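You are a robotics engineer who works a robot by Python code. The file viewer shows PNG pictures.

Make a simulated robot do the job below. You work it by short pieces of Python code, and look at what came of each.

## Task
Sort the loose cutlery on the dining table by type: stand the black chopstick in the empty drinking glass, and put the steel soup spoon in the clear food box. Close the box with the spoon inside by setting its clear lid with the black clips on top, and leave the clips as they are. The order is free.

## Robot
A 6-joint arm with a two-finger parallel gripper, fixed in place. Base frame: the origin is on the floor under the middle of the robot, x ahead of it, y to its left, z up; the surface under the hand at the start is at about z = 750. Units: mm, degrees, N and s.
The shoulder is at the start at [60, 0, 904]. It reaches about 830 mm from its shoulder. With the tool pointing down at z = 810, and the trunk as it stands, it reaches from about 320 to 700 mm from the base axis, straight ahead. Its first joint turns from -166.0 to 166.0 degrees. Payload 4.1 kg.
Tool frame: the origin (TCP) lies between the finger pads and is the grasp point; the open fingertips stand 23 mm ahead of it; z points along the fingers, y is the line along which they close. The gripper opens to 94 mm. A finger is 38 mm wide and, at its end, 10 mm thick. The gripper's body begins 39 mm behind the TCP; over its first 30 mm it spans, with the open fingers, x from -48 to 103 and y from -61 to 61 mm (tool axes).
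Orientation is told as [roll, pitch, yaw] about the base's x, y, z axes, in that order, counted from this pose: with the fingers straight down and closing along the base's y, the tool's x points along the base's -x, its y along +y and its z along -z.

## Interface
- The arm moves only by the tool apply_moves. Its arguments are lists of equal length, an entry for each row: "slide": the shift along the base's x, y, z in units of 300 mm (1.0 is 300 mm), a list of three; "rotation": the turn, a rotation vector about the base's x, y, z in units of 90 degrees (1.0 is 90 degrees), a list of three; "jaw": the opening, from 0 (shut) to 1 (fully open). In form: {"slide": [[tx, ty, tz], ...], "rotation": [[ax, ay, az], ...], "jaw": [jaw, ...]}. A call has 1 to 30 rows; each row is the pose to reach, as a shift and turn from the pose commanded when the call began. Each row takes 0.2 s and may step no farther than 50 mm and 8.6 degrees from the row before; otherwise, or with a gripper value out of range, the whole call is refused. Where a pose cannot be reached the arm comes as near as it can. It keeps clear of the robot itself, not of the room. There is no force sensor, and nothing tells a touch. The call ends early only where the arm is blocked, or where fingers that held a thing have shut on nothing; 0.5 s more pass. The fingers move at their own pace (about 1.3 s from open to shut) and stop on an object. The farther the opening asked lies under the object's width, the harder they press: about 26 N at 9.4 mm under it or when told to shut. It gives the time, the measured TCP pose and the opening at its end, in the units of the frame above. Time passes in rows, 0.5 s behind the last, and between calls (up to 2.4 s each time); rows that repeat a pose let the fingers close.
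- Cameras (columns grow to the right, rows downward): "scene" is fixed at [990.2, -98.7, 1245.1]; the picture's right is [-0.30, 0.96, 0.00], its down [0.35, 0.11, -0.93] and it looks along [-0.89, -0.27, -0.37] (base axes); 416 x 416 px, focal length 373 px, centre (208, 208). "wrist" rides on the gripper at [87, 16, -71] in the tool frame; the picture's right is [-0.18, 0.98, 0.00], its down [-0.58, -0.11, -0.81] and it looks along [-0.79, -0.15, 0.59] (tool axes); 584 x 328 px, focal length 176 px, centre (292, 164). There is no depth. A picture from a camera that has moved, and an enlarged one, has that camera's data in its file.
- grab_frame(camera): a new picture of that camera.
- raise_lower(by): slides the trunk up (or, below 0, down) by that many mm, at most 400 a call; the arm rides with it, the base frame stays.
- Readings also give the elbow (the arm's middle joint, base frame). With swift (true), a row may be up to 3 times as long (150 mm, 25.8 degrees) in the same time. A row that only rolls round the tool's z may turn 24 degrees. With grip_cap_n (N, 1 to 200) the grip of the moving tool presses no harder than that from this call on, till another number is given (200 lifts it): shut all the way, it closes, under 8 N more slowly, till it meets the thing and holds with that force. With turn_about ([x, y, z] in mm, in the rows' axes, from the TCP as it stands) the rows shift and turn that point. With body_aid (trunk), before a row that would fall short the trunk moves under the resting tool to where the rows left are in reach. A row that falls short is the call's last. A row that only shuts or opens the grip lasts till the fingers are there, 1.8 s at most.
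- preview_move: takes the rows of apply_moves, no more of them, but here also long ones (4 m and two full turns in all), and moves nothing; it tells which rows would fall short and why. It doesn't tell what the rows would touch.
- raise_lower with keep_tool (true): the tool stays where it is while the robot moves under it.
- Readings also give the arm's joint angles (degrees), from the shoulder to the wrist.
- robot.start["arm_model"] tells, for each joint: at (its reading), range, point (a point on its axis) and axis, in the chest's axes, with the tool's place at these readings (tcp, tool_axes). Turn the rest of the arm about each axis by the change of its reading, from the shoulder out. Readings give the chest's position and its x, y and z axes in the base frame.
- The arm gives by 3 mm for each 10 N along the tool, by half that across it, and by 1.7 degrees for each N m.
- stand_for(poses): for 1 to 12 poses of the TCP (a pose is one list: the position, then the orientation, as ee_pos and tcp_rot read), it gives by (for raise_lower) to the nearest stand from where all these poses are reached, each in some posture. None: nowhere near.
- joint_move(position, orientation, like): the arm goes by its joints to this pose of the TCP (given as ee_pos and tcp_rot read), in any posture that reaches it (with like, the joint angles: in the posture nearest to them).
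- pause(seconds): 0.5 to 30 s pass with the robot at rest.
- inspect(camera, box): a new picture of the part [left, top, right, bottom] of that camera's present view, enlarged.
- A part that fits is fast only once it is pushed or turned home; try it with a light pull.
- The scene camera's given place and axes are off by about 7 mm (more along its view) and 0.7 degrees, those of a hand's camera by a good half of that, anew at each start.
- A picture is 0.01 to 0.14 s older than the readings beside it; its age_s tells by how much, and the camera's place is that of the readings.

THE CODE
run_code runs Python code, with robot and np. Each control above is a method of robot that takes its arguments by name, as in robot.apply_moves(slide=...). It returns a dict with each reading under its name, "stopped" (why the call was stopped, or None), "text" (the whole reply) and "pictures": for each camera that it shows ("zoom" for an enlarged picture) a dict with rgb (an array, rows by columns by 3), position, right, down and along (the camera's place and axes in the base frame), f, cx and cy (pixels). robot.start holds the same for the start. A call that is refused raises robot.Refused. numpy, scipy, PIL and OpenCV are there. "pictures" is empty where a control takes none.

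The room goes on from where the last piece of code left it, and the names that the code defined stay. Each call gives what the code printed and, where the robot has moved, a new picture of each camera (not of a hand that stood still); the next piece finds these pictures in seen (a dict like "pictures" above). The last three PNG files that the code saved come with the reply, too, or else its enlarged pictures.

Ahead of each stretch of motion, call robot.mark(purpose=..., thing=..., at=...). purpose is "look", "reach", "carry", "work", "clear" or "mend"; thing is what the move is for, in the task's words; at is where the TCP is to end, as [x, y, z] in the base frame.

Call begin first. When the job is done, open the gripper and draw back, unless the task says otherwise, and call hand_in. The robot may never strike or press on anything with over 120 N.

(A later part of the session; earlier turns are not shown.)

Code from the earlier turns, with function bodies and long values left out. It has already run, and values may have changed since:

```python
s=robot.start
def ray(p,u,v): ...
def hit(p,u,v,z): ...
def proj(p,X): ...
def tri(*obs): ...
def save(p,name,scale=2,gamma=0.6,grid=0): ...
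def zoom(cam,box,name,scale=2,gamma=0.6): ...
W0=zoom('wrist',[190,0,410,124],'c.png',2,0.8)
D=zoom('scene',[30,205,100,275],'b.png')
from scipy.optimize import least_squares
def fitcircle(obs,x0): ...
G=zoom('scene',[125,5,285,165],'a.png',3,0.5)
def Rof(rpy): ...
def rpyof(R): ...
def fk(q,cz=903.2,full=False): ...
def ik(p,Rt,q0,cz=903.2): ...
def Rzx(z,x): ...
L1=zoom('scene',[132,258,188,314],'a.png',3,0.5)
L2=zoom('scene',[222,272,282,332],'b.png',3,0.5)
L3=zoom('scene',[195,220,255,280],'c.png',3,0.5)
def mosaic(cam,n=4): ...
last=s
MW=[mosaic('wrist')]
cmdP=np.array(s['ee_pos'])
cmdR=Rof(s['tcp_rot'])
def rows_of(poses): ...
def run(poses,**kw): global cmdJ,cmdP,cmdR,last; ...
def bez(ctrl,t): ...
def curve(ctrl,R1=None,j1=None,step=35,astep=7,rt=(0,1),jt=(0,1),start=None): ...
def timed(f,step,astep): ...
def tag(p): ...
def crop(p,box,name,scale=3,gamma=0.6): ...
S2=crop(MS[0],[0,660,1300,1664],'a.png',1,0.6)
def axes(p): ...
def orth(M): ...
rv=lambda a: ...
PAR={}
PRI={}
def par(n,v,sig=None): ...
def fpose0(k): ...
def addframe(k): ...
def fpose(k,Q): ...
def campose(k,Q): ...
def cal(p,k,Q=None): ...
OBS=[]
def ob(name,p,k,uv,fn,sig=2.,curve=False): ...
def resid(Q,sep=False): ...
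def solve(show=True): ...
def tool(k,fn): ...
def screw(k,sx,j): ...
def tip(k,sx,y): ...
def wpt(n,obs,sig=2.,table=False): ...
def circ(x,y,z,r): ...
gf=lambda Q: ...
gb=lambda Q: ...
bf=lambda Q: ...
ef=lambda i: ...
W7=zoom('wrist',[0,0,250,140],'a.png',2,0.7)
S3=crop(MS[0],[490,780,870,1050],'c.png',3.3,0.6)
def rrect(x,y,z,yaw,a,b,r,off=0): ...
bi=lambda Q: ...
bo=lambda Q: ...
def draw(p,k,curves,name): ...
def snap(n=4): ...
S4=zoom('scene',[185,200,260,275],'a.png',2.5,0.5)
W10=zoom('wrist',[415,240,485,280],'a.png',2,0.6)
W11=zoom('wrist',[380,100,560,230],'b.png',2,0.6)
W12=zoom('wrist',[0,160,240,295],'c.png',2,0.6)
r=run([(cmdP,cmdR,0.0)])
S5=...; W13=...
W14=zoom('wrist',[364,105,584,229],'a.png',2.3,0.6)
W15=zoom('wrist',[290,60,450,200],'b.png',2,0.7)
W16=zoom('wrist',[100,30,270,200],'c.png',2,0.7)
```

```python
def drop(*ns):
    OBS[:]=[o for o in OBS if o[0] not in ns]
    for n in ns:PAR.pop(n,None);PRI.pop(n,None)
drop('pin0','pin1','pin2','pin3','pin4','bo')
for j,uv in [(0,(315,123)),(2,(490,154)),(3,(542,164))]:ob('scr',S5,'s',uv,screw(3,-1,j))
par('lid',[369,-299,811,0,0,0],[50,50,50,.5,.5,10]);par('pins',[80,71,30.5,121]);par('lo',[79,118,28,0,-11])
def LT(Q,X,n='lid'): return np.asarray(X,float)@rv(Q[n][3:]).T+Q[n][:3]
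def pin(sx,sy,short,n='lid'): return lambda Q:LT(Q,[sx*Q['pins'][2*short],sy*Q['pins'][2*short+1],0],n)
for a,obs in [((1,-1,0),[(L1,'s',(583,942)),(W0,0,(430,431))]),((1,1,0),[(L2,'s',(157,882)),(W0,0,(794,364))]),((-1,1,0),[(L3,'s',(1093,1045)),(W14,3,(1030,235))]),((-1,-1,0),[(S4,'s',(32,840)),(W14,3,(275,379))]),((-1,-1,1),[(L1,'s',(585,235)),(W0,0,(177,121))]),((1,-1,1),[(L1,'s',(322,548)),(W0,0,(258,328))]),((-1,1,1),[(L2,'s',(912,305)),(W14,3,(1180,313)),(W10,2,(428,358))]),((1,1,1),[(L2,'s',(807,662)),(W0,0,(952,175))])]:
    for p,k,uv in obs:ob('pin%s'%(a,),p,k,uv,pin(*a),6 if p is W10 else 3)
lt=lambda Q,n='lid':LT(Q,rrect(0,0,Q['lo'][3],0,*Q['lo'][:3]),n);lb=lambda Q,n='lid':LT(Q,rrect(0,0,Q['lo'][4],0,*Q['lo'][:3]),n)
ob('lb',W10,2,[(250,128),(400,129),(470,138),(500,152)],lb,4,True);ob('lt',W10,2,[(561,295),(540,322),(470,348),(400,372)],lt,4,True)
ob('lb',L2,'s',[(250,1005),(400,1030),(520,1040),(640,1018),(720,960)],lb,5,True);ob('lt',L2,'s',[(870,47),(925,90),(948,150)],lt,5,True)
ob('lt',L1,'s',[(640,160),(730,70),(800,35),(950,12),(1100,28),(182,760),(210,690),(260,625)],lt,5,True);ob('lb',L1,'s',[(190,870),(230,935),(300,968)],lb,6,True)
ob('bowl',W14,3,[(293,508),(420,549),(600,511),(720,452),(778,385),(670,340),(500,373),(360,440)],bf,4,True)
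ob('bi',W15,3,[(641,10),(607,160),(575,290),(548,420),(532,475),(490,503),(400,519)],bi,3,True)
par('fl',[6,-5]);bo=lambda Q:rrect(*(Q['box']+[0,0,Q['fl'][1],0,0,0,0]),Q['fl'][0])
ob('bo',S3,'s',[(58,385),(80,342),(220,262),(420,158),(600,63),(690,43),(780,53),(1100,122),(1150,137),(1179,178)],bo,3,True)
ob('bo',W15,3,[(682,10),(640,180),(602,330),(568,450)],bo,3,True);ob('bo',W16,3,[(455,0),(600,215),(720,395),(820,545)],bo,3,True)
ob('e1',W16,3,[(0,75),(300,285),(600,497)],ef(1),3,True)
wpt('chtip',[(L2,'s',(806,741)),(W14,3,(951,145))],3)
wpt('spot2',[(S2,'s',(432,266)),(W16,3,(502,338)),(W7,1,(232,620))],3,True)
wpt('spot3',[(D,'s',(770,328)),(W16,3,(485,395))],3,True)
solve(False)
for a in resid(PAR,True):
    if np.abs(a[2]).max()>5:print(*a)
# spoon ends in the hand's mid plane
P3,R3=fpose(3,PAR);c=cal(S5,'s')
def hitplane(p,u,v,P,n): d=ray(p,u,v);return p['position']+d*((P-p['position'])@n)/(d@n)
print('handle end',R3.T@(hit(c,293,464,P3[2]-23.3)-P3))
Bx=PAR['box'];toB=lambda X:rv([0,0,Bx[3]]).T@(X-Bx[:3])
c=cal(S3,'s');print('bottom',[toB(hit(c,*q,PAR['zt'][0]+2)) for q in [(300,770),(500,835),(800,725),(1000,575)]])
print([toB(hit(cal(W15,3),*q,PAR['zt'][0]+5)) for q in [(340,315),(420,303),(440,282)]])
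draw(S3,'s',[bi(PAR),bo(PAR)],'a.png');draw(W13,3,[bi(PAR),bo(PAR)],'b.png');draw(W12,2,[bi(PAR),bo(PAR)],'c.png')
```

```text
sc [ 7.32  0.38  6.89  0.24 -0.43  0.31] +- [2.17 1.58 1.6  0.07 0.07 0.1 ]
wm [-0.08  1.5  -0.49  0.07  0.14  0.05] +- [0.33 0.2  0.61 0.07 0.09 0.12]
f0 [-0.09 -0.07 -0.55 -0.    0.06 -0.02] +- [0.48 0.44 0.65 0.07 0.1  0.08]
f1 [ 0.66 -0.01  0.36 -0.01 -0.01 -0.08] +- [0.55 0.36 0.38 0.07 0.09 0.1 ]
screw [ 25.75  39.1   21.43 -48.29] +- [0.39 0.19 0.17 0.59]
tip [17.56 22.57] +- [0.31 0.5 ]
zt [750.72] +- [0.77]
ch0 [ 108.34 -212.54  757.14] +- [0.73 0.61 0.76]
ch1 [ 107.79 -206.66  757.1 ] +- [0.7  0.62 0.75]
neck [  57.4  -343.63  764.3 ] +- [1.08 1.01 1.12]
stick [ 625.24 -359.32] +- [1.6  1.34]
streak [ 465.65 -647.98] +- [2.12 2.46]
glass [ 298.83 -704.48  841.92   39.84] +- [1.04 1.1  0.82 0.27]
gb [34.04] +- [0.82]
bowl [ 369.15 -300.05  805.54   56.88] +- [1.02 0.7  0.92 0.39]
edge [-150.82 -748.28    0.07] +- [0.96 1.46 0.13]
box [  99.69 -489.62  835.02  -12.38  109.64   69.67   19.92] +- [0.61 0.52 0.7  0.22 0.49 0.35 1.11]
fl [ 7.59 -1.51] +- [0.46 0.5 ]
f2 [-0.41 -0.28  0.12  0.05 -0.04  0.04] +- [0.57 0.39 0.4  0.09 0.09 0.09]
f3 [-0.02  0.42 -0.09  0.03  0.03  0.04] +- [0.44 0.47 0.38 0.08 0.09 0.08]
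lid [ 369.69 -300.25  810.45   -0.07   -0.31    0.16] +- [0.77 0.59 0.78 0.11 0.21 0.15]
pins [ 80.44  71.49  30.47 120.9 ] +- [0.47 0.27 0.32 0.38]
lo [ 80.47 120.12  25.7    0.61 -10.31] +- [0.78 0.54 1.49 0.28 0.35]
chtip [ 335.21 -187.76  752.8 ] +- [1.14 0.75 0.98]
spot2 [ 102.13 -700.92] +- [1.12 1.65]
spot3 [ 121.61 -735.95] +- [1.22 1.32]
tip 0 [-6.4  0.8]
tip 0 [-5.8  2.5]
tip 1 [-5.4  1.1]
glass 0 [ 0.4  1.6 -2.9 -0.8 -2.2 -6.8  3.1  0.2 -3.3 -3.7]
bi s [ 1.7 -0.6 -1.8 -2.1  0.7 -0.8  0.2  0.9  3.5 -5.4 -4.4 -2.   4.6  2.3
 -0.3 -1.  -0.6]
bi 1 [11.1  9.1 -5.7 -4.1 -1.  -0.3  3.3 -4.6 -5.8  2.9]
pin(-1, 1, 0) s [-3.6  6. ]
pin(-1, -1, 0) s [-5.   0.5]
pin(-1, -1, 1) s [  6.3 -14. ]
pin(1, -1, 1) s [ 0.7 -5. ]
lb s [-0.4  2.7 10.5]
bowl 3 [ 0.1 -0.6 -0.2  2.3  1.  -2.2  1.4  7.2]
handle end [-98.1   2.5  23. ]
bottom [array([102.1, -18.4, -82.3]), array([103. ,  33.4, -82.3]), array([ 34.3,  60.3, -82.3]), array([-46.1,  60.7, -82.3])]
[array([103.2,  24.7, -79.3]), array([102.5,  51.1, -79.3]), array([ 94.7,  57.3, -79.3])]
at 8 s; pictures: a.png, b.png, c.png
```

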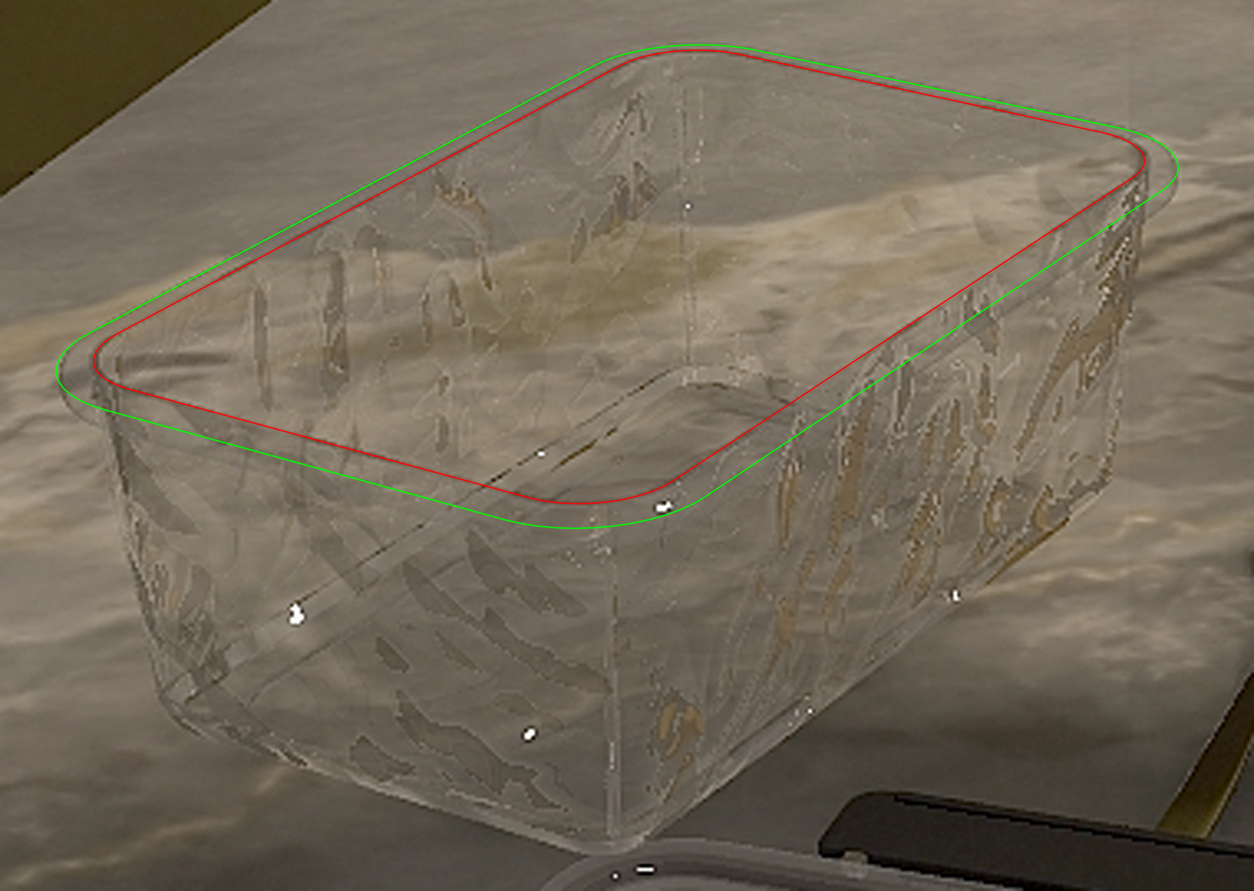

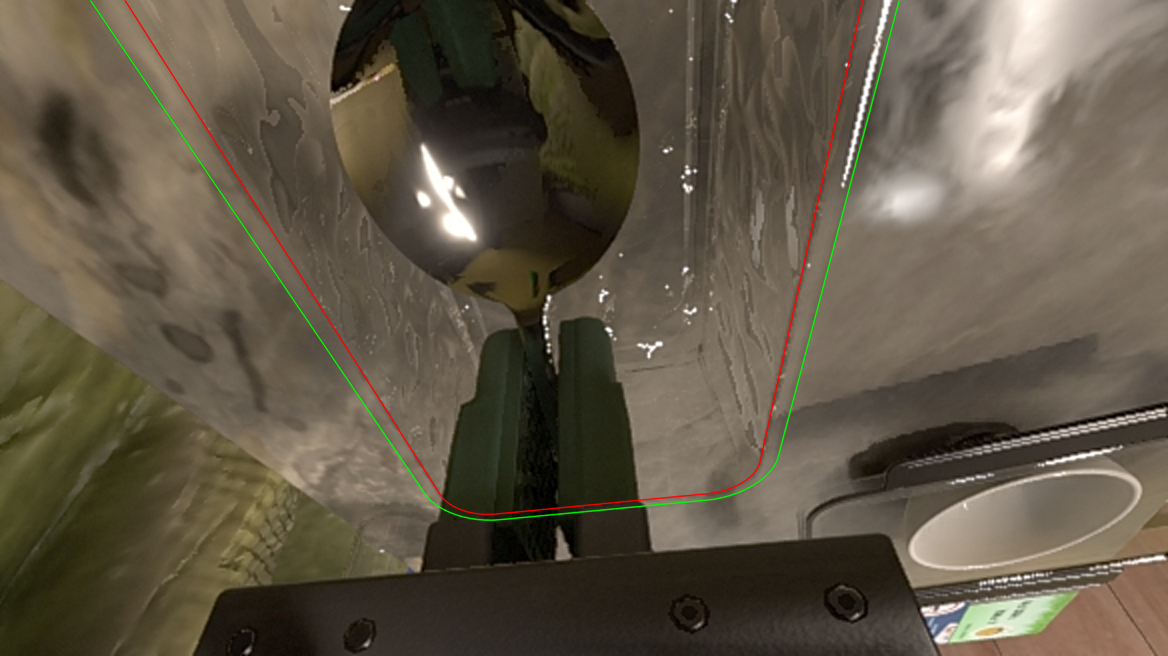

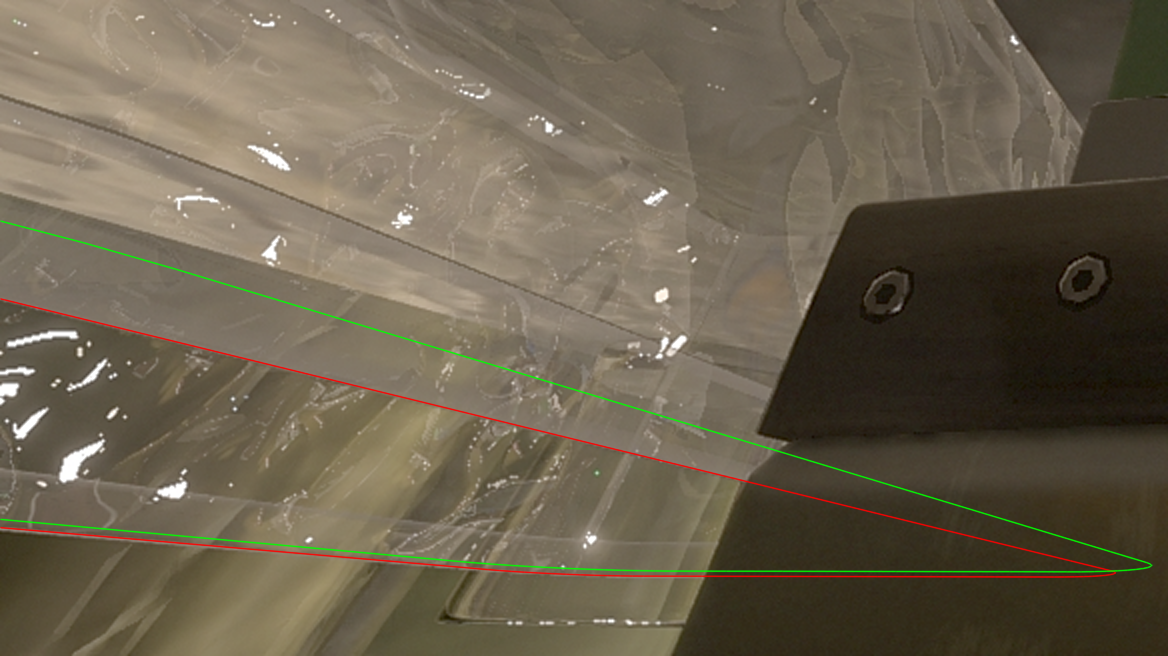

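```python
P3,R3=fpose(3,PAR);off=P3-cmdP;print(off)
T=np.array([96.2,-489.2,781.5])
robot.mark(purpose='carry',thing='steel soup spoon',at=T.tolist())
r=run(curve([T-off+[0,0,60],T-off],step=28))
if not r['stopped']:
    robot.mark(purpose='clear',thing='steel soup spoon',at=[96,-480,900])
    r=run([(cmdP,cmdR,0.42)])
k=snap()
S6=zoom('scene',[120,175,220,275],'a.png',2.5,0.5);W17=zoom('wrist',[400,190,584,294],'b.png',2.3,0.6)
c=cal(W10,2);Lc=PAR['lid'][:3];RL=rv(PAR['lid'][3:])
for n,uv,x in [('clip bottom',(640,321),-36.5),('clip top',(640,362),-36.5),('clip top in',(508,364),-36.5),('rib top',(708,388),-31),('rib base',(708,373),-31),('outer',(750,357),-31),('knuckle top',(440,371),-30.5)]:
    print(n,RL.T@(hitplane(c,*uv,LT(PAR,[x,0,0]),RL[:,0])-Lc))
```

```text
[0.7 0.1 0.5]
time_s: 9.7
ee_pos: [95.6, -488.0, 781.7]
tcp_rot: [0.1, 0.1, -11.6]
opening: 6.0
joint angles: [85.9, 34.0, 0.0, 94.8, 0.0, 51.3, -74.3]
elbow: [74.0, -202.3, 1140.2]
joints allow a turn about the tool's z of: [240.0, -90.0]
trunk travel left (down, up): [-334.0, 256.0]
chest position: [-0.8, -0.5, 903.2]
chest axes: [[1.0, 0.0, 0.0001], [0.0, 1.0, 0.0], [-0.0001, 0.0, 1.0]]
stopped None cmd [  95.5 -489.3  781. ] [  0.    0.  -11.7]
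time_s: 10.6
ee_pos: [95.4, -488.6, 782.5]
tcp_rot: [0.1, 0.1, -11.6]
opening: 39.1
joint angles: [85.9, 34.1, 0.0, 94.6, 0.0, 51.4, -74.2]
elbow: [73.4, -205.9, 1143.9]
joints allow a turn about the tool's z of: [240.0, -90.0]
trunk travel left (down, up): [-334.0, 256.0]
chest position: [-0.7, -0.6, 903.2]
chest axes: [[1.0, 0.0, 0.0], [0.0, 1.0, 0.0001], [0.0, -0.0001, 1.0]]
stopped None cmd [  95.5 -489.3  781. ] [  0.    0.  -11.7]
frame 4 [  95.6 -489.3  782.9] [  0.1   0.1 -11.6]
clip bottom [-36.5 135.7  -1.5]
clip top [-36.5 134.2   1.6]
clip top in [-36.5 124.2   1.4]
rib top [-31.  141.    3.1]
rib base [-31.  141.6   1.9]
outer [-31.  145.3   0.8]
knuckle top [-30.5 121.3   1.1]
at 11 s; pictures: scene, wrist, a.png, b.png
```

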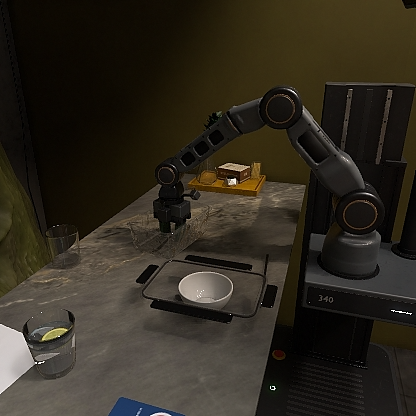

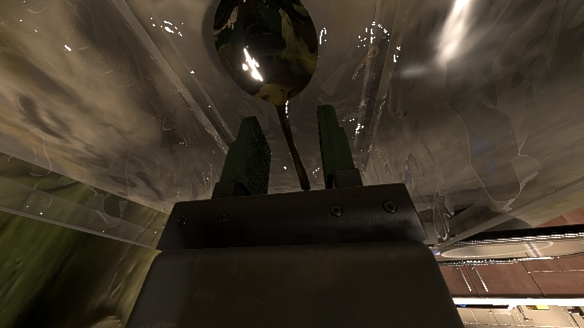

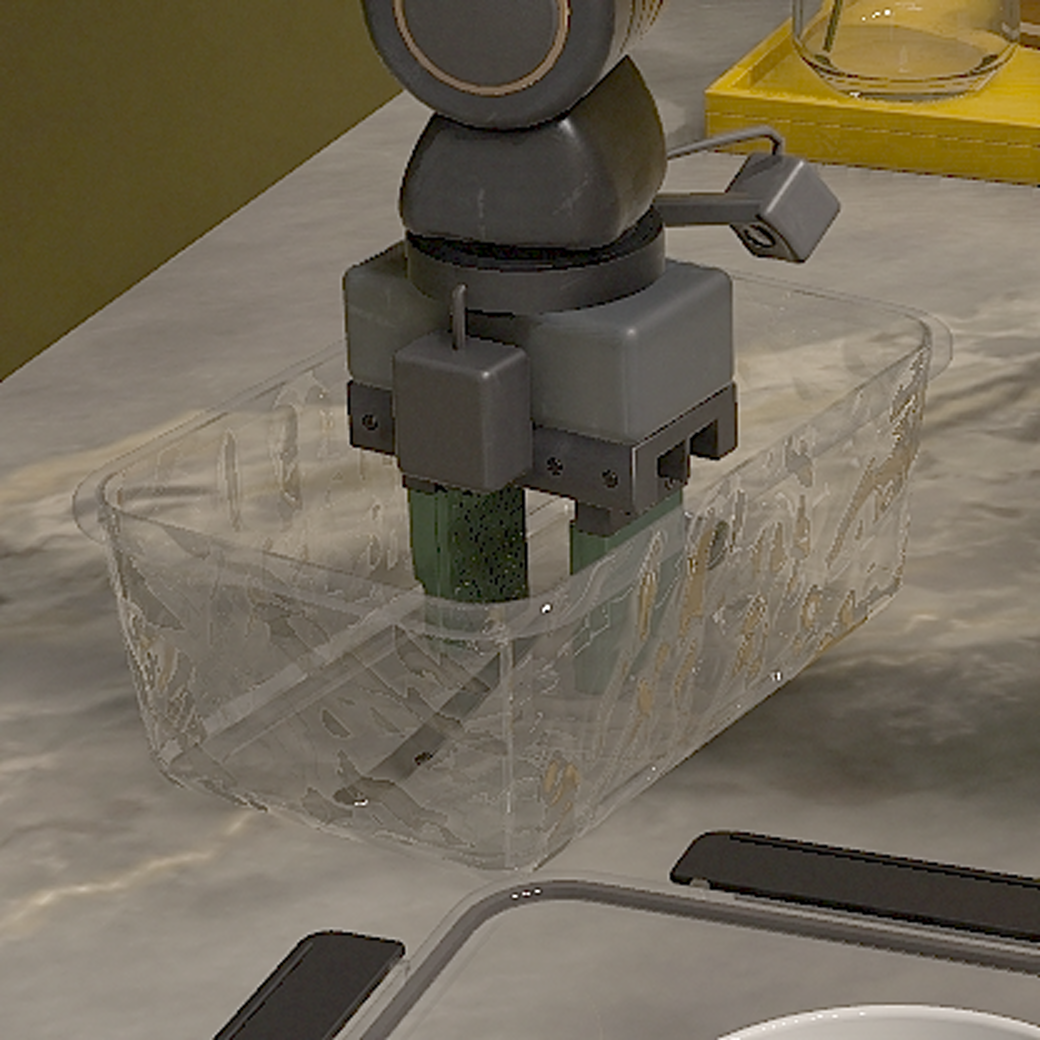

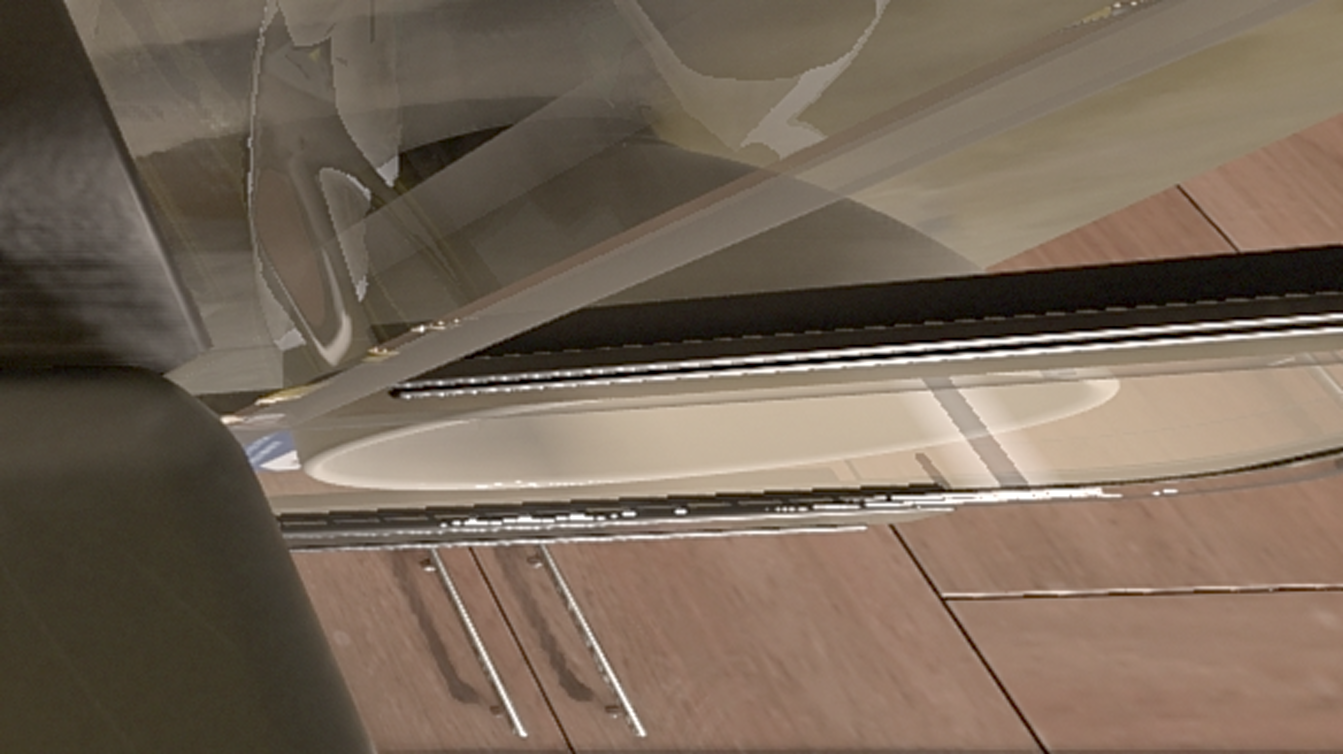

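```python
W18=zoom('wrist',[500,215,584,262],'a.png',2.3,0.5)
W19=crop(MW[3],[1950,480,2336,700],'b.png',3.4,0.6)
for j,uv in [(0,(369,422)),(2,(555,466)),(3,(610,479))]:ob('scr',S6,'s',uv,screw(4,-1,j))
c=cal(W17,4)
for x in (-105,-101,-97,-93):
    print(x,[RL.T@(hitplane(c,*uv,LT(PAR,[x,0,0]),RL[:,0])-Lc) for uv in [(1100,263),(1100,308),(1100,335),(1100,348)]])
c=cal(W14,3)
for x in (-105,-101,-97,-93):
    print(x,[RL.T@(hitplane(c,*uv,LT(PAR,[x,0,0]),RL[:,0])-Lc) for uv in [(1016,162),(800,203),(1112,167),(289,337)]])
print(RL.T@(tri((cal(W14,3),1112,169),(cal(L3,'s'),1128,926))[0]-Lc))
# wrist drum size
q=s['joint angles'];wc=fk(q,full=True)[2][5];g=cal(G,'s');print(proj(g,wc),(455-80)/2/g['f']*((wc-g['position'])@g['along']-35))
draw(S6,'s',[bi(PAR),bo(PAR)],'c.png')
```

```text
-105 [array([-105. ,    8.7,   -6.9]), array([-105. ,    5.2,   -1.5]), array([-105. ,    3.2,    1.6]), array([-105. ,    2.3,    3.1])]
-101 [array([-101. ,   11.3,   -7.7]), array([-101. ,    7.8,   -2.3]), array([-101. ,    5.7,    0.9]), array([-101. ,    4.8,    2.4])]
-97 [array([-97. ,  13.8,  -8.6]), array([-97. ,  10.3,  -3.1]), array([-97. ,   8.2,   0.2]), array([-97. ,   7.3,   1.7])]
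-93 [array([-93. ,  16.4,  -9.4]), array([-93. ,  12.9,  -3.8]), array([-93. ,  10.8,  -0.5]), array([-93. ,   9.7,   1.1])]
-105 [array([-105. ,   59.2,   -2.2]), array([-105. ,   25.9,   -3.4]), array([-105. ,   69.6,    3.6]), array([-105. ,  -71.9,    3.3])]
-101 [array([-101. ,   62.6,   -4.7]), array([-101. ,   28.8,   -6. ]), array([-101. ,   73.2,    1.1]), array([-101. ,  -70.5,    0.8])]
-97 [array([-97. ,  66. ,  -7.3]), array([-97. ,  31.7,  -8.6]), array([-97. ,  76.8,  -1.4]), array([-97. , -69.2,  -1.7])]
-93 [array([-93. ,  69.5,  -9.9]), array([-93. ,  34.5, -11.2]), array([-93. ,  80.4,  -3.9]), array([-93. , -67.9,  -4.2])]
[-102.9   71.1    2.7]
[620.4 262.9] 37.48871317267112
at 11 s; pictures: a.png, b.png, c.png
```

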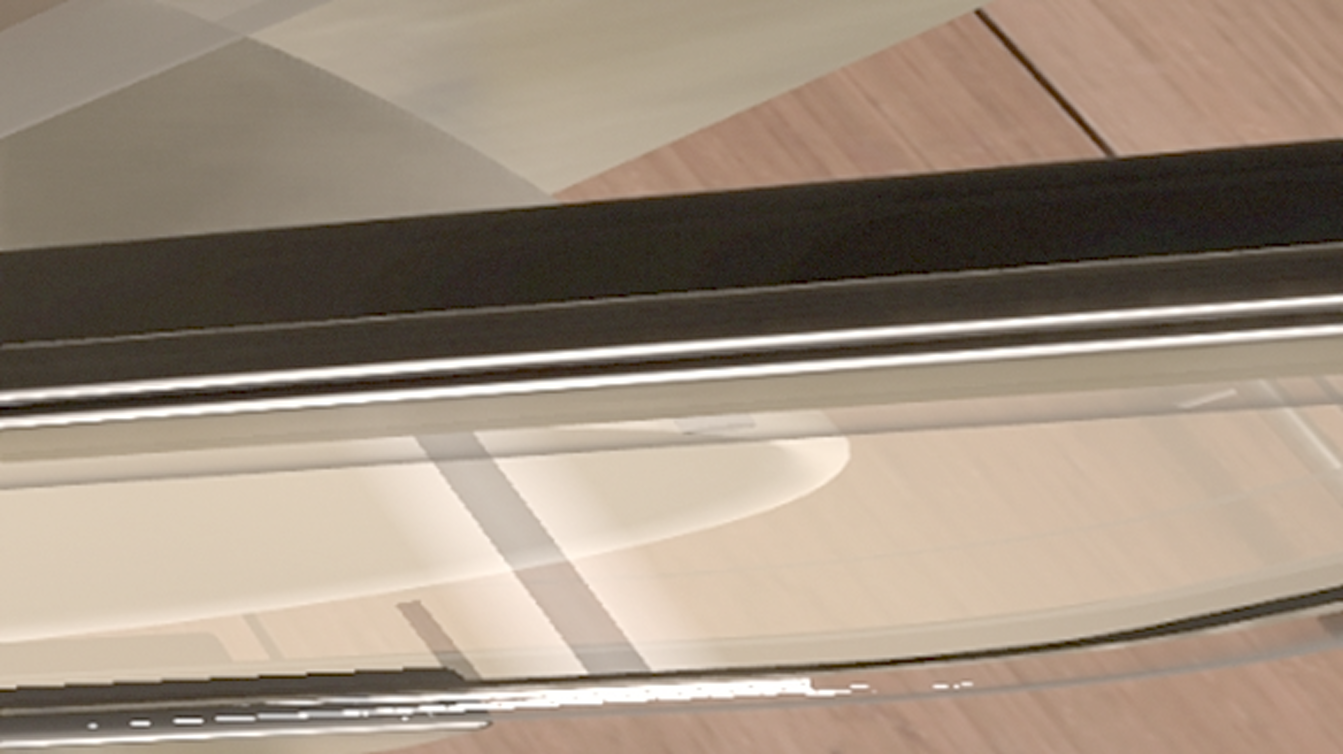

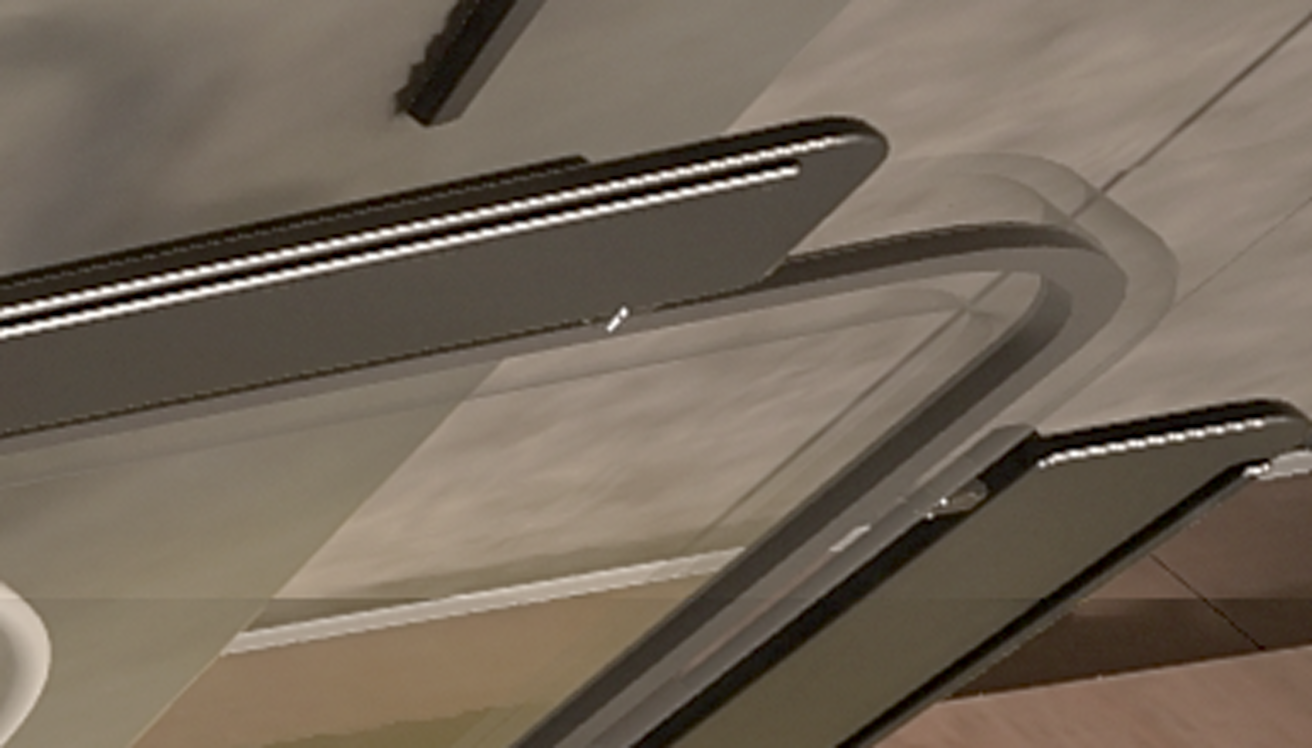

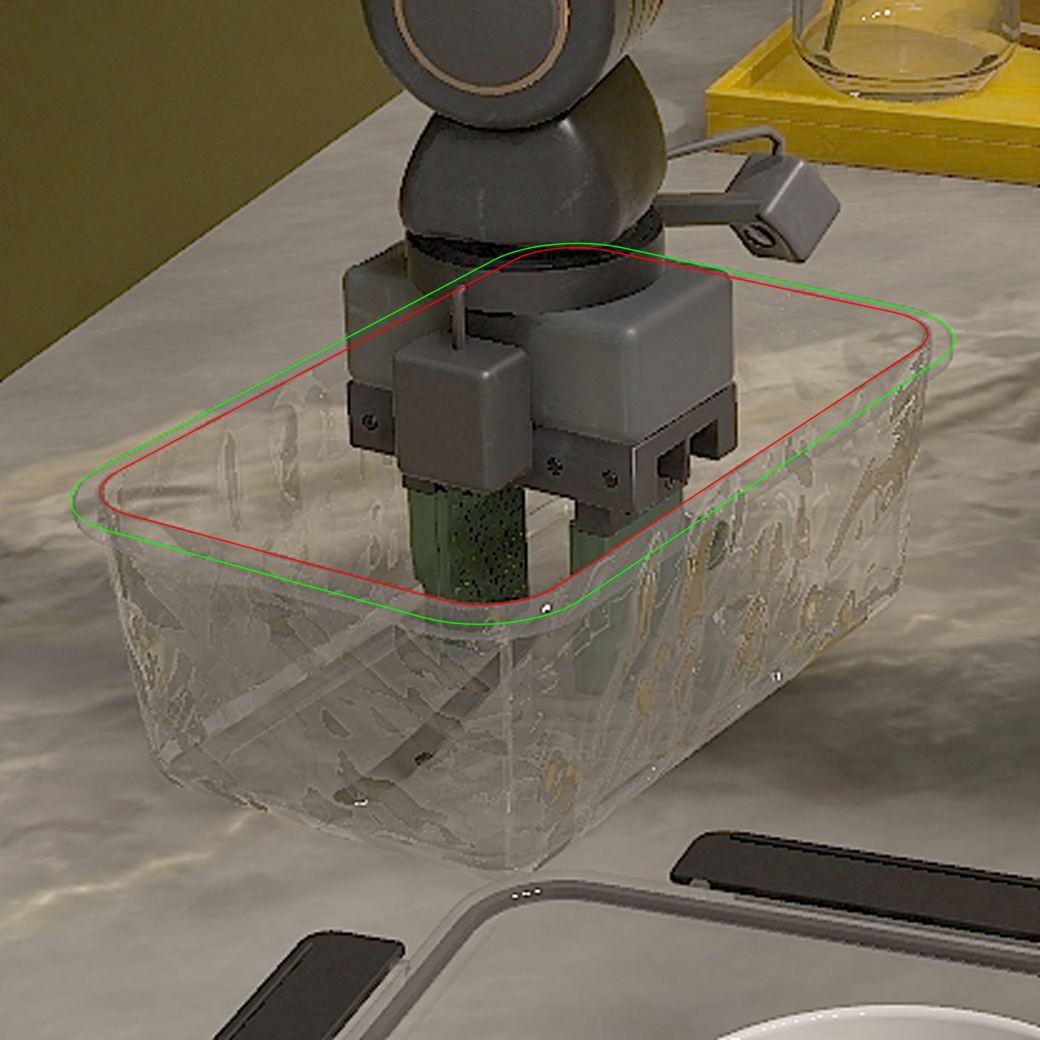

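```python
def boxpts(lo,hi,n=4): return np.array(np.meshgrid(*[np.linspace(a,b,n) for a,b in zip(lo,hi)])).reshape(3,-1).T
def hand(op):
    h=op/2
    return np.vstack([boxpts([-19,h,-39],[19,h+13,0]),boxpts([-19,-h-13,-39],[19,-h,0]),boxpts([-19,h,0],[19,h+10,23]),boxpts([-19,-h-10,0],[19,-h,23]),boxpts([-27,-47,-93],[27,47,-39]),boxpts([-48,-18,-82],[-27,18,-42]),boxpts([78,4,-92],[106,32,-60]),boxpts([-40,-40,-135],[40,40,-93]),boxpts([-45,-42,-219],[45,42,-135])])
def sdbox(X,c,yaw,half):
    d=np.abs((X-c)@rv([0,0,yaw]))-half;return np.linalg.norm(np.maximum(d,0),axis=1)+np.minimum(d.max(1),0)
def clear(p,R,op):
    X=hand(op)@R.T+p;B=PAR['box']
    return np.array([X[:,2].min()-750.7,sdbox(X,[B[0],B[1],793],B[3],[118,79,42]).min(),sdbox(X,[369.7,-300,807],0,[106,146,7]).min()])
pA=np.array([97,-484,885.]);RA=Rof([0,0,-11.7]);qA,_=ik(pA,RA,last['joint angles'])
Rg=Rzx([1,0,0],[0,-1,0]);pB=np.array([218,-298,845.]);qB,_=ik(pB,Rg,[77,34,0,134,-77,-88,-80]);print(qA,qB,rpyof(Rg))
for t in np.linspace(0,1,11):
    p,R=fk(qA+(qB-qA)*t);print(p,R[:,2].round(2).tolist(),clear(p,R,39))
for p in ([230,-300,807],[277,-300,806]):print(ik(np.array(p,float),Rg,qB)[0],clear(np.array(p),Rg,39))
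Rp=rv([0,0,-102.4])@rv([0,6,0])@Rg;pp=PAR['box'][:3]+rv([0,0,-12.4])@[0,93,19];print(pp,ik(pp,Rp,[76,28,0,142,27,-82,-94])[0])
for back in (115,140,160):
    pp=PAR['box'][:3]+rv([0,0,-12.4])@[0,back,3];print(pp,ik(pp,Rp,[76,28,0,142,27,-82,-94])[0],ik(pp,Rp,[76,28,0,142,27,-82,-94],960)[0])
```

```text
[ 85.5  24.9   0.   90.1   0.   65.1 -73.8] [ 93.5  28.    0.  137.5 -93.4 -90.9 -75.5] [-90.   0.  90.]
[  97. -484.  885.] [0.0, 0.0, -1.0] [111.3  27.  150.6]
[  70.  -509.7  860.8] [-0.11, -0.2, -0.97] [ 79.9  -4.4 166.8]
[  54.2 -531.8  844.8] [-0.16, -0.39, -0.91] [ 58.7 -25.6 174. ]
[  52.9 -547.7  833.5] [-0.13, -0.55, -0.82] [ 44.2 -32.  174.5]
[  66.5 -553.7  824.4] [-0.01, -0.68, -0.73] [ 33.3 -36.  166.4]
[  92.5 -546.4  815.9] [0.17, -0.74, -0.65] [ 24.  -41.3 143.3]
[ 126.4 -522.9  808.7] [0.39, -0.72, -0.57] [ 16.8 -41.9 112.5]
[ 161.8 -482.7  805.2] [0.62, -0.62, -0.48] [ 14.  -41.8  73.2]
[ 192.4 -428.1  808.4] [0.82, -0.44, -0.36] [ 19.1 -25.4  34.2]
[ 212.5 -364.   821.3] [0.95, -0.22, -0.21] [ 30.4 -23.9  28.9]
[ 218. -298.  845.] [1.0, 0.0, -0.0] [47.3 10.3 22.7]
[ 91.2  36.    0.  135.3 -91.2 -90.2 -81.3] [ 9.3 10.9 16.5]
[ 82.3  36.4   0.  134.7 -82.4 -88.8 -81.2] [ 8.3 21.  11.5]
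[ 119.7 -398.8  854. ] [ 66.6  17.5   0.  148.2  37.6 -72.5 -98.7]
[ 124.4 -377.3  838. ] [ 63.3  20.2   0.  151.   40.  -77.2 -95.7] [ 63.3  35.1   0.  147.6  38.9 -86.1 -88.3]
[ 129.8 -352.9  838. ] [ 59.1  18.9   0.  154.4  44.  -79.2 -94.7] [ 59.1  34.9   0.  150.9  43.1 -88.2 -86. ]
[ 134.1 -333.4  838. ] [ 55.   18.    0.  157.   47.9 -80.6 -93.7] [ 55.   35.    0.  153.2  47.  -89.6 -84. ]
at 11 s; pictures: none, as the robot has not moved
```

```python
qA=np.array(last['joint angles'])
for cz in (1100,1148):
    pB=np.array([218,-296,840.]);qB,_=ik(pB,Rg,[90,70,0,115,-90,-90,-90],cz);print(cz,qB)
    for t in np.linspace(0,1,11).tolist()+[.85,.93,.96]:
        p,R=fk(qA+(qB-qA)*t,cz);print(p,R[:,2].round(2).tolist(),clear(p,R,39))
    for back,h in ((93,60),(93,19),(140,3),(150,50)):
        pp=PAR['box'][:3]+rv([0,0,-12.4])@[0,back,h];print(pp,ik(pp,Rp,[60,70,0,120,40,-100,-80],cz)[0])
    print('chop',ik([238,-197,774],Rof([0,0,5.5]),[48,55,0,134,0,-10,-53],cz))
    for al in (15,25,32):
        for dd in (-71,-55):
            d=rv([0,0,dd])[:,0];a=np.radians(al);t=-np.sin(a)*d-[0,0,np.cos(a)];z=np.cos(a)*d-[0,0,np.sin(a)]
            p=np.array([298.8,-704.5,767])-24*d-130*t-21*z;print('glass',al,dd,p,ik(p,Rzx(z,t),[70,80,0,45,0,-15,0],cz))
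```

```text
1100 [ 93.5  68.9   0.  118.6 -93.5 -89.5 -97.5]
[  94.4 -489.5  978.9] [-0.0, 0.0, -1.0] [205.2 120.9 203.6]
[  71.6 -511.1  940.5] [-0.09, -0.15, -0.98] [161.   76.7 203.6]
[  60.6 -528.3  907.4] [-0.11, -0.3, -0.95] [123.7  39.4 201.3]
[  63.1 -538.5  877.7] [-0.06, -0.43, -0.9] [ 91.    6.7 186.1]
[  78.4 -538.5  850.5] [0.06, -0.52, -0.85] [ 61.8 -22.5 165.7]
[ 103.9 -525.5  826.6] [0.24, -0.56, -0.79] [ 36.6 -41.9 135.7]
[ 135.4 -498.1  808.2] [0.45, -0.53, -0.72] [ 17.5 -41.7 105.1]
[ 167.6 -457.1  798.5] [0.66, -0.43, -0.61] [  7.8 -41.6  55.3]
[ 195.  -405.9  800.1] [0.84, -0.29, -0.46] [ 10.7 -26.4  30.3]
[ 213.  -350.   814.3] [0.96, -0.14, -0.25] [ 26.5 -30.1  24.5]
[ 218. -296.  840.] [1.0, -0.0, -0.0] [42.3 12.2 22.7]
[ 205.4 -378.2  805.6] [0.91, -0.22, -0.36] [ 17.5 -29.6  24.3]
[ 215.9 -333.3  820.9] [0.98, -0.09, -0.18] [ 30.  -19.4  27.4]
[ 217.7 -316.9  828.5] [0.99, -0.05, -0.11] [34.6 -5.9 24.4]
[ 119.7 -398.8  895. ] [ 66.6  54.7   0.  136.4  35.7 -92.9 -83.6]
[ 119.7 -398.8  854. ] [ 66.6  63.3   0.  131.   35.8 -95.7 -81.6]
[ 129.8 -352.9  838. ] [  59.1   68.2    0.   133.8   43.9 -100.   -74.8]
[ 131.9 -343.1  885. ] [ 57.1  58.5   0.  141.6  45.6 -98.2 -75.7]
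chop (array([ 47.7,  46.3,   0. , 137.3,   0. ,  -3.6, -53.2]), np.float64(3.07596037347417e-12))
glass 15 -71 [ 295.3 -694.4  898. ] (array([ 71.3,  71.1,   0. ,  66.2,  -0.5, -32.3,   0.4]), np.float64(2.6190719431002615e-13))
glass 15 -55 [ 292.7 -695.8  898. ] (array([ 76.3,  72.8,   0. ,  62.6, -37.5, -35.2,  26.3]), np.float64(2.2437828068531114e-13))
glass 25 -71 [ 302.7 -715.8  893.7] (array([ 71.3,  74. ,   0. ,  54.9,  -1. , -13.8,   0.9]), np.float64(2.93877969090726e-10))
glass 25 -55 [ 305.6 -714.3  893.7] (array([ 75.2,  75.7,   0. ,  51.2, -60.9, -20.9,  50.4]), np.float64(2.633018490841967e-09))
glass 32 -71 [ 307.6 -730.1  888.4] (array([ 71.3,  78.9,   0. ,  42.2,  12.7,   1. , -12.9]), np.float64(7.409944485382421e-11))
glass 32 -55 [ 314.3 -726.7  888.4] (array([  74.4,   81. ,    0. ,   37.9, -105.4,  -16.9,   95.5]), np.float64(1.768098169227363e-12))
1148 [ 93.5  77.8   0.  111.1 -93.5 -89.4 -98.9]
[  94.4 -489.5 1026.9] [-0.0, 0.0, -1.0] [253.2 168.9 239.6]
[  71.7 -513.6  984.3] [-0.09, -0.15, -0.98] [204.9 120.6 228.3]
[  60.8 -532.7  946.6] [-0.11, -0.3, -0.95] [162.9  78.6 224.9]
[  63.2 -544.2  911.8] [-0.06, -0.43, -0.9] [125.2  40.9 205.5]
[  78.4 -544.9  879.2] [0.06, -0.52, -0.85] [ 90.8   6.5 181. ]
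[ 103.9 -532.   849.9] [0.24, -0.55, -0.8] [ 60.1 -24.2 147.1]
[ 135.3 -504.1  826.3] [0.45, -0.52, -0.73] [ 35.7 -41.9 108.9]
[ 167.3 -462.2  811.5] [0.66, -0.42, -0.62] [ 20.8 -41.9  56.5]
[ 194.8 -409.6  808.4] [0.84, -0.29, -0.47] [ 19.  -17.7  31.4]
[ 212.8 -352.   818.3] [0.96, -0.13, -0.26] [ 30.8 -25.9  26.8]
[ 218. -296.  840.] [1.0, -0.0, 0.0] [42.3 12.2 22.7]
[ 205.2 -381.   811.8] [0.91, -0.21, -0.37] [ 23.6 -24.   26.9]
[ 215.8 -334.7  823.7] [0.98, -0.09, -0.18] [ 32.9 -21.2  27.5]
[ 217.6 -317.7  830.1] [0.99, -0.05, -0.11] [36.2 -6.9 24.5]
[ 119.7 -398.8  895. ] [ 66.6  64.7   0.  130.1  35.8 -96.  -81.3]
[ 119.7 -398.8  854. ] [ 66.6  72.8   0.  123.9  36.  -97.6 -80.2]
[ 129.8 -352.9  838. ] [  59.1   77.6    0.   126.1   44.1 -101.2  -73.7]
[ 131.9 -343.1  885. ] [  57.1   68.8    0.   134.6   45.9 -100.5  -73.3]
chop (array([ 47.7,  56.6,   0. , 132. ,  -0. ,  -8.7, -53.2]), np.float64(1.4980141724173402e-10))
glass 15 -71 [ 295.3 -694.4  898. ] (array([ 71.3,  78.7,   0. ,  60.2,  -0.5, -33.9,   0.3]), np.float64(2.42659218872159e-13))
glass 15 -55 [ 292.7 -695.8  898. ] (array([ 76.3,  80.5,   0. ,  56.1, -36.4, -36.3,  24.9]), np.float64(1.31402540826488e-09))
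glass 25 -71 [ 302.7 -715.8  893.7] (array([ 71.3,  81.6,   0. ,  48.5,  -0.9, -15.1,   0.8]), np.float64(2.2638434898817904e-11))
glass 25 -55 [ 305.6 -714.3  893.7] (array([ 75.2,  83.6,   0. ,  44.2, -58.9, -21.4,  48.2]), np.float64(1.7843888001373673e-13))
glass 32 -71 [ 307.6 -730.1  888.4] (array([ 71.3,  87.6,   0. ,  33.5,  13.5,   0.9, -13.6]), np.float64(6.449522721391469e-13))
glass 32 -55 [ 314.3 -726.7  888.4] (array([  74.4,   90.8,    0. ,   27. , -108.7,  -17.3,   99. ]), np.float64(9.919757456457345e-13))
at 11 s; pictures: none, as the robot has not moved
```

```python
robot.mark(purpose='clear',thing='steel soup spoon',at=[96,-489,1016])
r=robot.raise_lower(by=235);print(r['text']);last=r
cmdP=cmdP+[0,0,235];CZ=r['chest position'][2]
sm=lambda t,a,b:(lambda x:x*x*(3-2*x))(float(np.clip((t-a)/(b-a),0,1)))
qA,_=ik(cmdP,cmdR,last['joint angles'],CZ);pB=np.array([222,-299,812.]);qB,_=ik(pB,Rg,[90,70,0,115,-90,-90,-90],CZ)
wA=fk(qA,CZ,True)[2][5];wB=fk(qB,CZ,True)[2][5]
def arm_for(w,q):
    def f(x):qq=q.copy();qq[[0,1,3]]=x;return fk(qq,CZ,True)[2][5]-w
    return least_squares(f,q[[0,1,3]]).x
tt=np.linspace(0,1,41);QQ=[]
for t in tt:
    q=qA+(qB-qA)*t
    q[[0,1,3]]=arm_for(bez([wA,[70,-330,1130],wB+[0,0,190],wB],t),q)
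    q[5]=qA[5]+(qB[5]-qA[5])*(1-(1-t)**1.6);q[4]=qA[4]+(qB[4]-qA[4])*sm(t,.22,.8);QQ.append(q)
from scipy.interpolate import CubicSpline
cs=CubicSpline(tt,np.array(QQ))
ps=timed(lambda t:(*fk(cs(t),CZ),0.42),40,8.2);print(len(ps))
q=qA
for p,R,j in ps:
    q,_=ik(p,R,q,CZ);print(p,R[:,2].round(2).tolist(),clear(p,R,39),q)
pp=PAR['box'][:3]+rv([0,0,-12.4])@[0,93,19]
print(robot.preview_move(**rows_of(ps+[(np.array([277,-300,806.]),Rg,.4),(np.array([260,-330,900.]),rv([0,0,-20])@Rg,.4),(pp+[0,0,40],Rp,.4),(pp,Rp,.4)]))['text'])
```

```text
time_s: 14.0
ee_pos: [95.2, -488.3, 1016.0]
tcp_rot: [0.1, 0.2, -11.6]
opening: 39.1
joint angles: [85.9, 34.1, 0.0, 94.6, 0.0, 51.4, -74.2]
elbow: [72.8, -203.2, 1375.2]
trunk travel left (down, up): [-569.0, 21.0]
chest position: [0.1, 0.4, 1137.4]
chest axes: [[1.0, 0.0, 0.0], [0.0, 1.0, 0.0001], [0.0, -0.0001, 1.0]]
22
[  94.5 -488.9 1012. ] [0.0, -0.06, -1.0] [236.5 152.2 226.9] [ 85.9  32.9   0.   97.6   0.   46.3 -74.6]
[  92.4 -488.8 1005. ] [0.01, -0.17, -0.99] [226.  141.7 221.5] [ 86.1  30.9   0.  102.9   0.   36.4 -75.7]
[  89.3 -489.5  997.8] [0.02, -0.31, -0.95] [215.1 130.8 217. ] [ 86.5  29.1   0.  109.   -0.   24.1 -77.1]
[  85.6 -490.3  991.9] [0.02, -0.44, -0.9] [206.2 121.9 214.8] [ 86.9  28.1   0.  114.4  -0.   11.6 -78.7]
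[  81.2 -490.6  986.4] [0.03, -0.56, -0.83] [198.7 114.4 214.2] [ 87.4  27.9   0.  119.1  -0.8  -0.9 -80.2]
[  80.3 -489.9  981.6] [0.04, -0.64, -0.77] [193.5 109.2 212.6] [ 87.9  28.6   0.  122.4  -5.3 -10.8 -81.6]
[  84.9 -488.   976.9] [0.08, -0.69, -0.72] [189.1 104.8 206.8] [ 88.3  29.6   0.  124.5 -11.5 -18.5 -82.6]
[  94.  -484.3  971.6] [0.15, -0.72, -0.68] [182.9  98.6 197. ] [ 88.7  30.8   0.  126.1 -18.3 -24.9 -83.5]
[ 106.3 -478.4  965.5] [0.23, -0.73, -0.64] [176.1  91.8 183.8] [ 89.   32.2   0.  127.3 -25.3 -30.6 -84.4]
[ 120.7 -469.8  958.7] [0.32, -0.72, -0.62] [168.8  84.5 168.2] [ 89.3  33.7   0.  128.2 -32.6 -35.7 -85.2]
[ 136.3 -458.4  951.3] [0.42, -0.68, -0.6] [161.2  76.9 151.4] [ 89.6  35.4   0.  128.8 -39.9 -40.6 -86. ]
[ 152.2 -444.1  943.4] [0.52, -0.63, -0.57] [153.3  69.  134.7] [ 89.9  37.2   0.  129.2 -47.2 -45.1 -86.7]
[ 167.6 -427.   935.5] [0.62, -0.56, -0.55] [145.4  61.7 118.3] [ 90.2  39.3   0.  129.5 -54.5 -49.5 -87.5]
[ 181.9 -407.3  927.7] [0.71, -0.48, -0.52] [137.9  57.  102.9] [ 90.5  41.5   0.  129.5 -61.8 -53.8 -88.2]
[ 194.5 -385.5  920.2] [0.79, -0.38, -0.49] [130.8  54.   89.1] [ 90.8  44.    0.  129.2 -69.  -58.1 -89. ]
[ 205.  -362.1  913.1] [0.86, -0.26, -0.44] [124.4  63.   77.2] [ 91.1  46.8   0.  128.7 -76.1 -62.5 -89.9]
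[ 213.  -338.1  906.1] [0.91, -0.15, -0.38] [118.4  68.9  67.2] [ 91.4  50.2   0.  127.8 -82.9 -67.1 -90.9]
[ 218.5 -314.9  898.2] [0.95, -0.04, -0.3] [112.   53.2  58. ] [ 91.7  54.5   0.  126.2 -89.1 -72.3 -92.1]
[ 221.6 -299.3  884.3] [0.98, 0.02, -0.18] [94.4 31.9 44.3] [ 92.2  61.3   0.  122.8 -92.7 -79.1 -93.8]
[ 222.3 -298.3  851.9] [1.0, 0.01, -0.05] [55.8 10.5 21. ] [ 92.6  72.    0.  115.6 -92.7 -86.7 -96.5]
[ 222.  -298.8  825.3] [1.0, 0.0, -0.01] [27.7 10.3 18.8] [ 92.7  78.3   0.  110.2 -92.7 -89.2 -98. ]
[ 222. -299.  812.] [1.0, -0.0, 0.0] [14.3 10.2 20.1] [ 92.7  81.    0.  107.7 -92.7 -89.6 -98.7]
every row is in reach
at 14 s; pictures: scene, wrist
```

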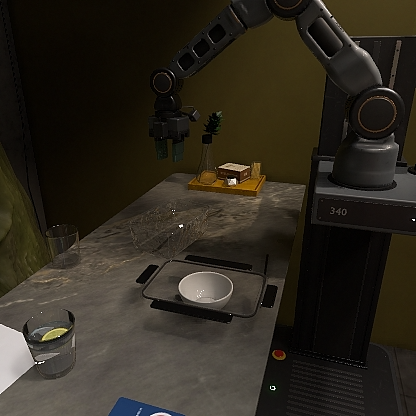

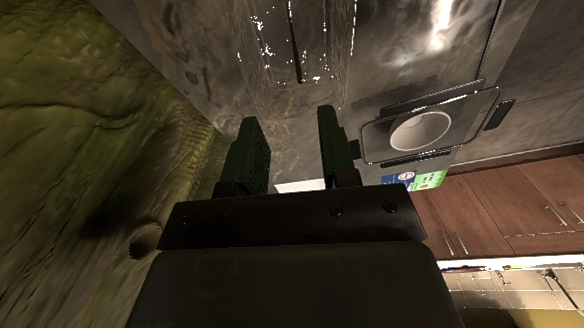

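```python
k=snap()
W20=zoom('wrist',[170,0,400,130],'d.png',2.3,0.7);W21=zoom('wrist',[340,70,530,180],'d.png',2.3,0.7);S7=zoom('scene',[135,100,215,180],'d.png',2,0.5)
n=len(ps);ps2=[(p+np.array([2,3,3])*sm(i/(n-1),.5,.9),R,j) for i,(p,R,j) in enumerate(ps)];ps2[-1]=(ps2[-1][0],Rg,0.42)
robot.mark(purpose='reach',thing='clear lid with the black clips',at=[277,-300,806])
run(ps2)
k=snap()
S8=zoom('scene',[150,195,280,325],'a.png',3,0.5);W22=zoom('wrist',[100,0,500,225],'b.png',2.3,0.6)
```

```text
frame 5 [  96.1 -488.6 1016.5] [  0.1   0.1 -11.5]
time_s: 18.8
ee_pos: [223.2, -296.8, 814.3]
tcp_rot: [-90.1, 0.0, 89.8]
opening: 39.1
joint angles: [92.6, 80.6, 0.0, 108.7, -92.6, -89.8, -99.3]
elbow: [45.7, -314.4, 1153.4]
joints allow a turn about the tool's z of: [270.0, -70.0]
trunk travel left (down, up): [-569.0, 21.0]
chest position: [0.0, 0.5, 1137.4]
chest axes: [[1.0, 0.0, 0.0001], [0.0, 1.0, 0.0], [-0.0001, 0.0, 1.0]]
stopped None cmd [ 224. -296.  815.] [-90.   0.  90.]
frame 6 [ 223.1 -296.9  814.5] [-90.2   0.1  89.8]
at 19 s; pictures: scene, wrist, d.png, a.png, b.png
```

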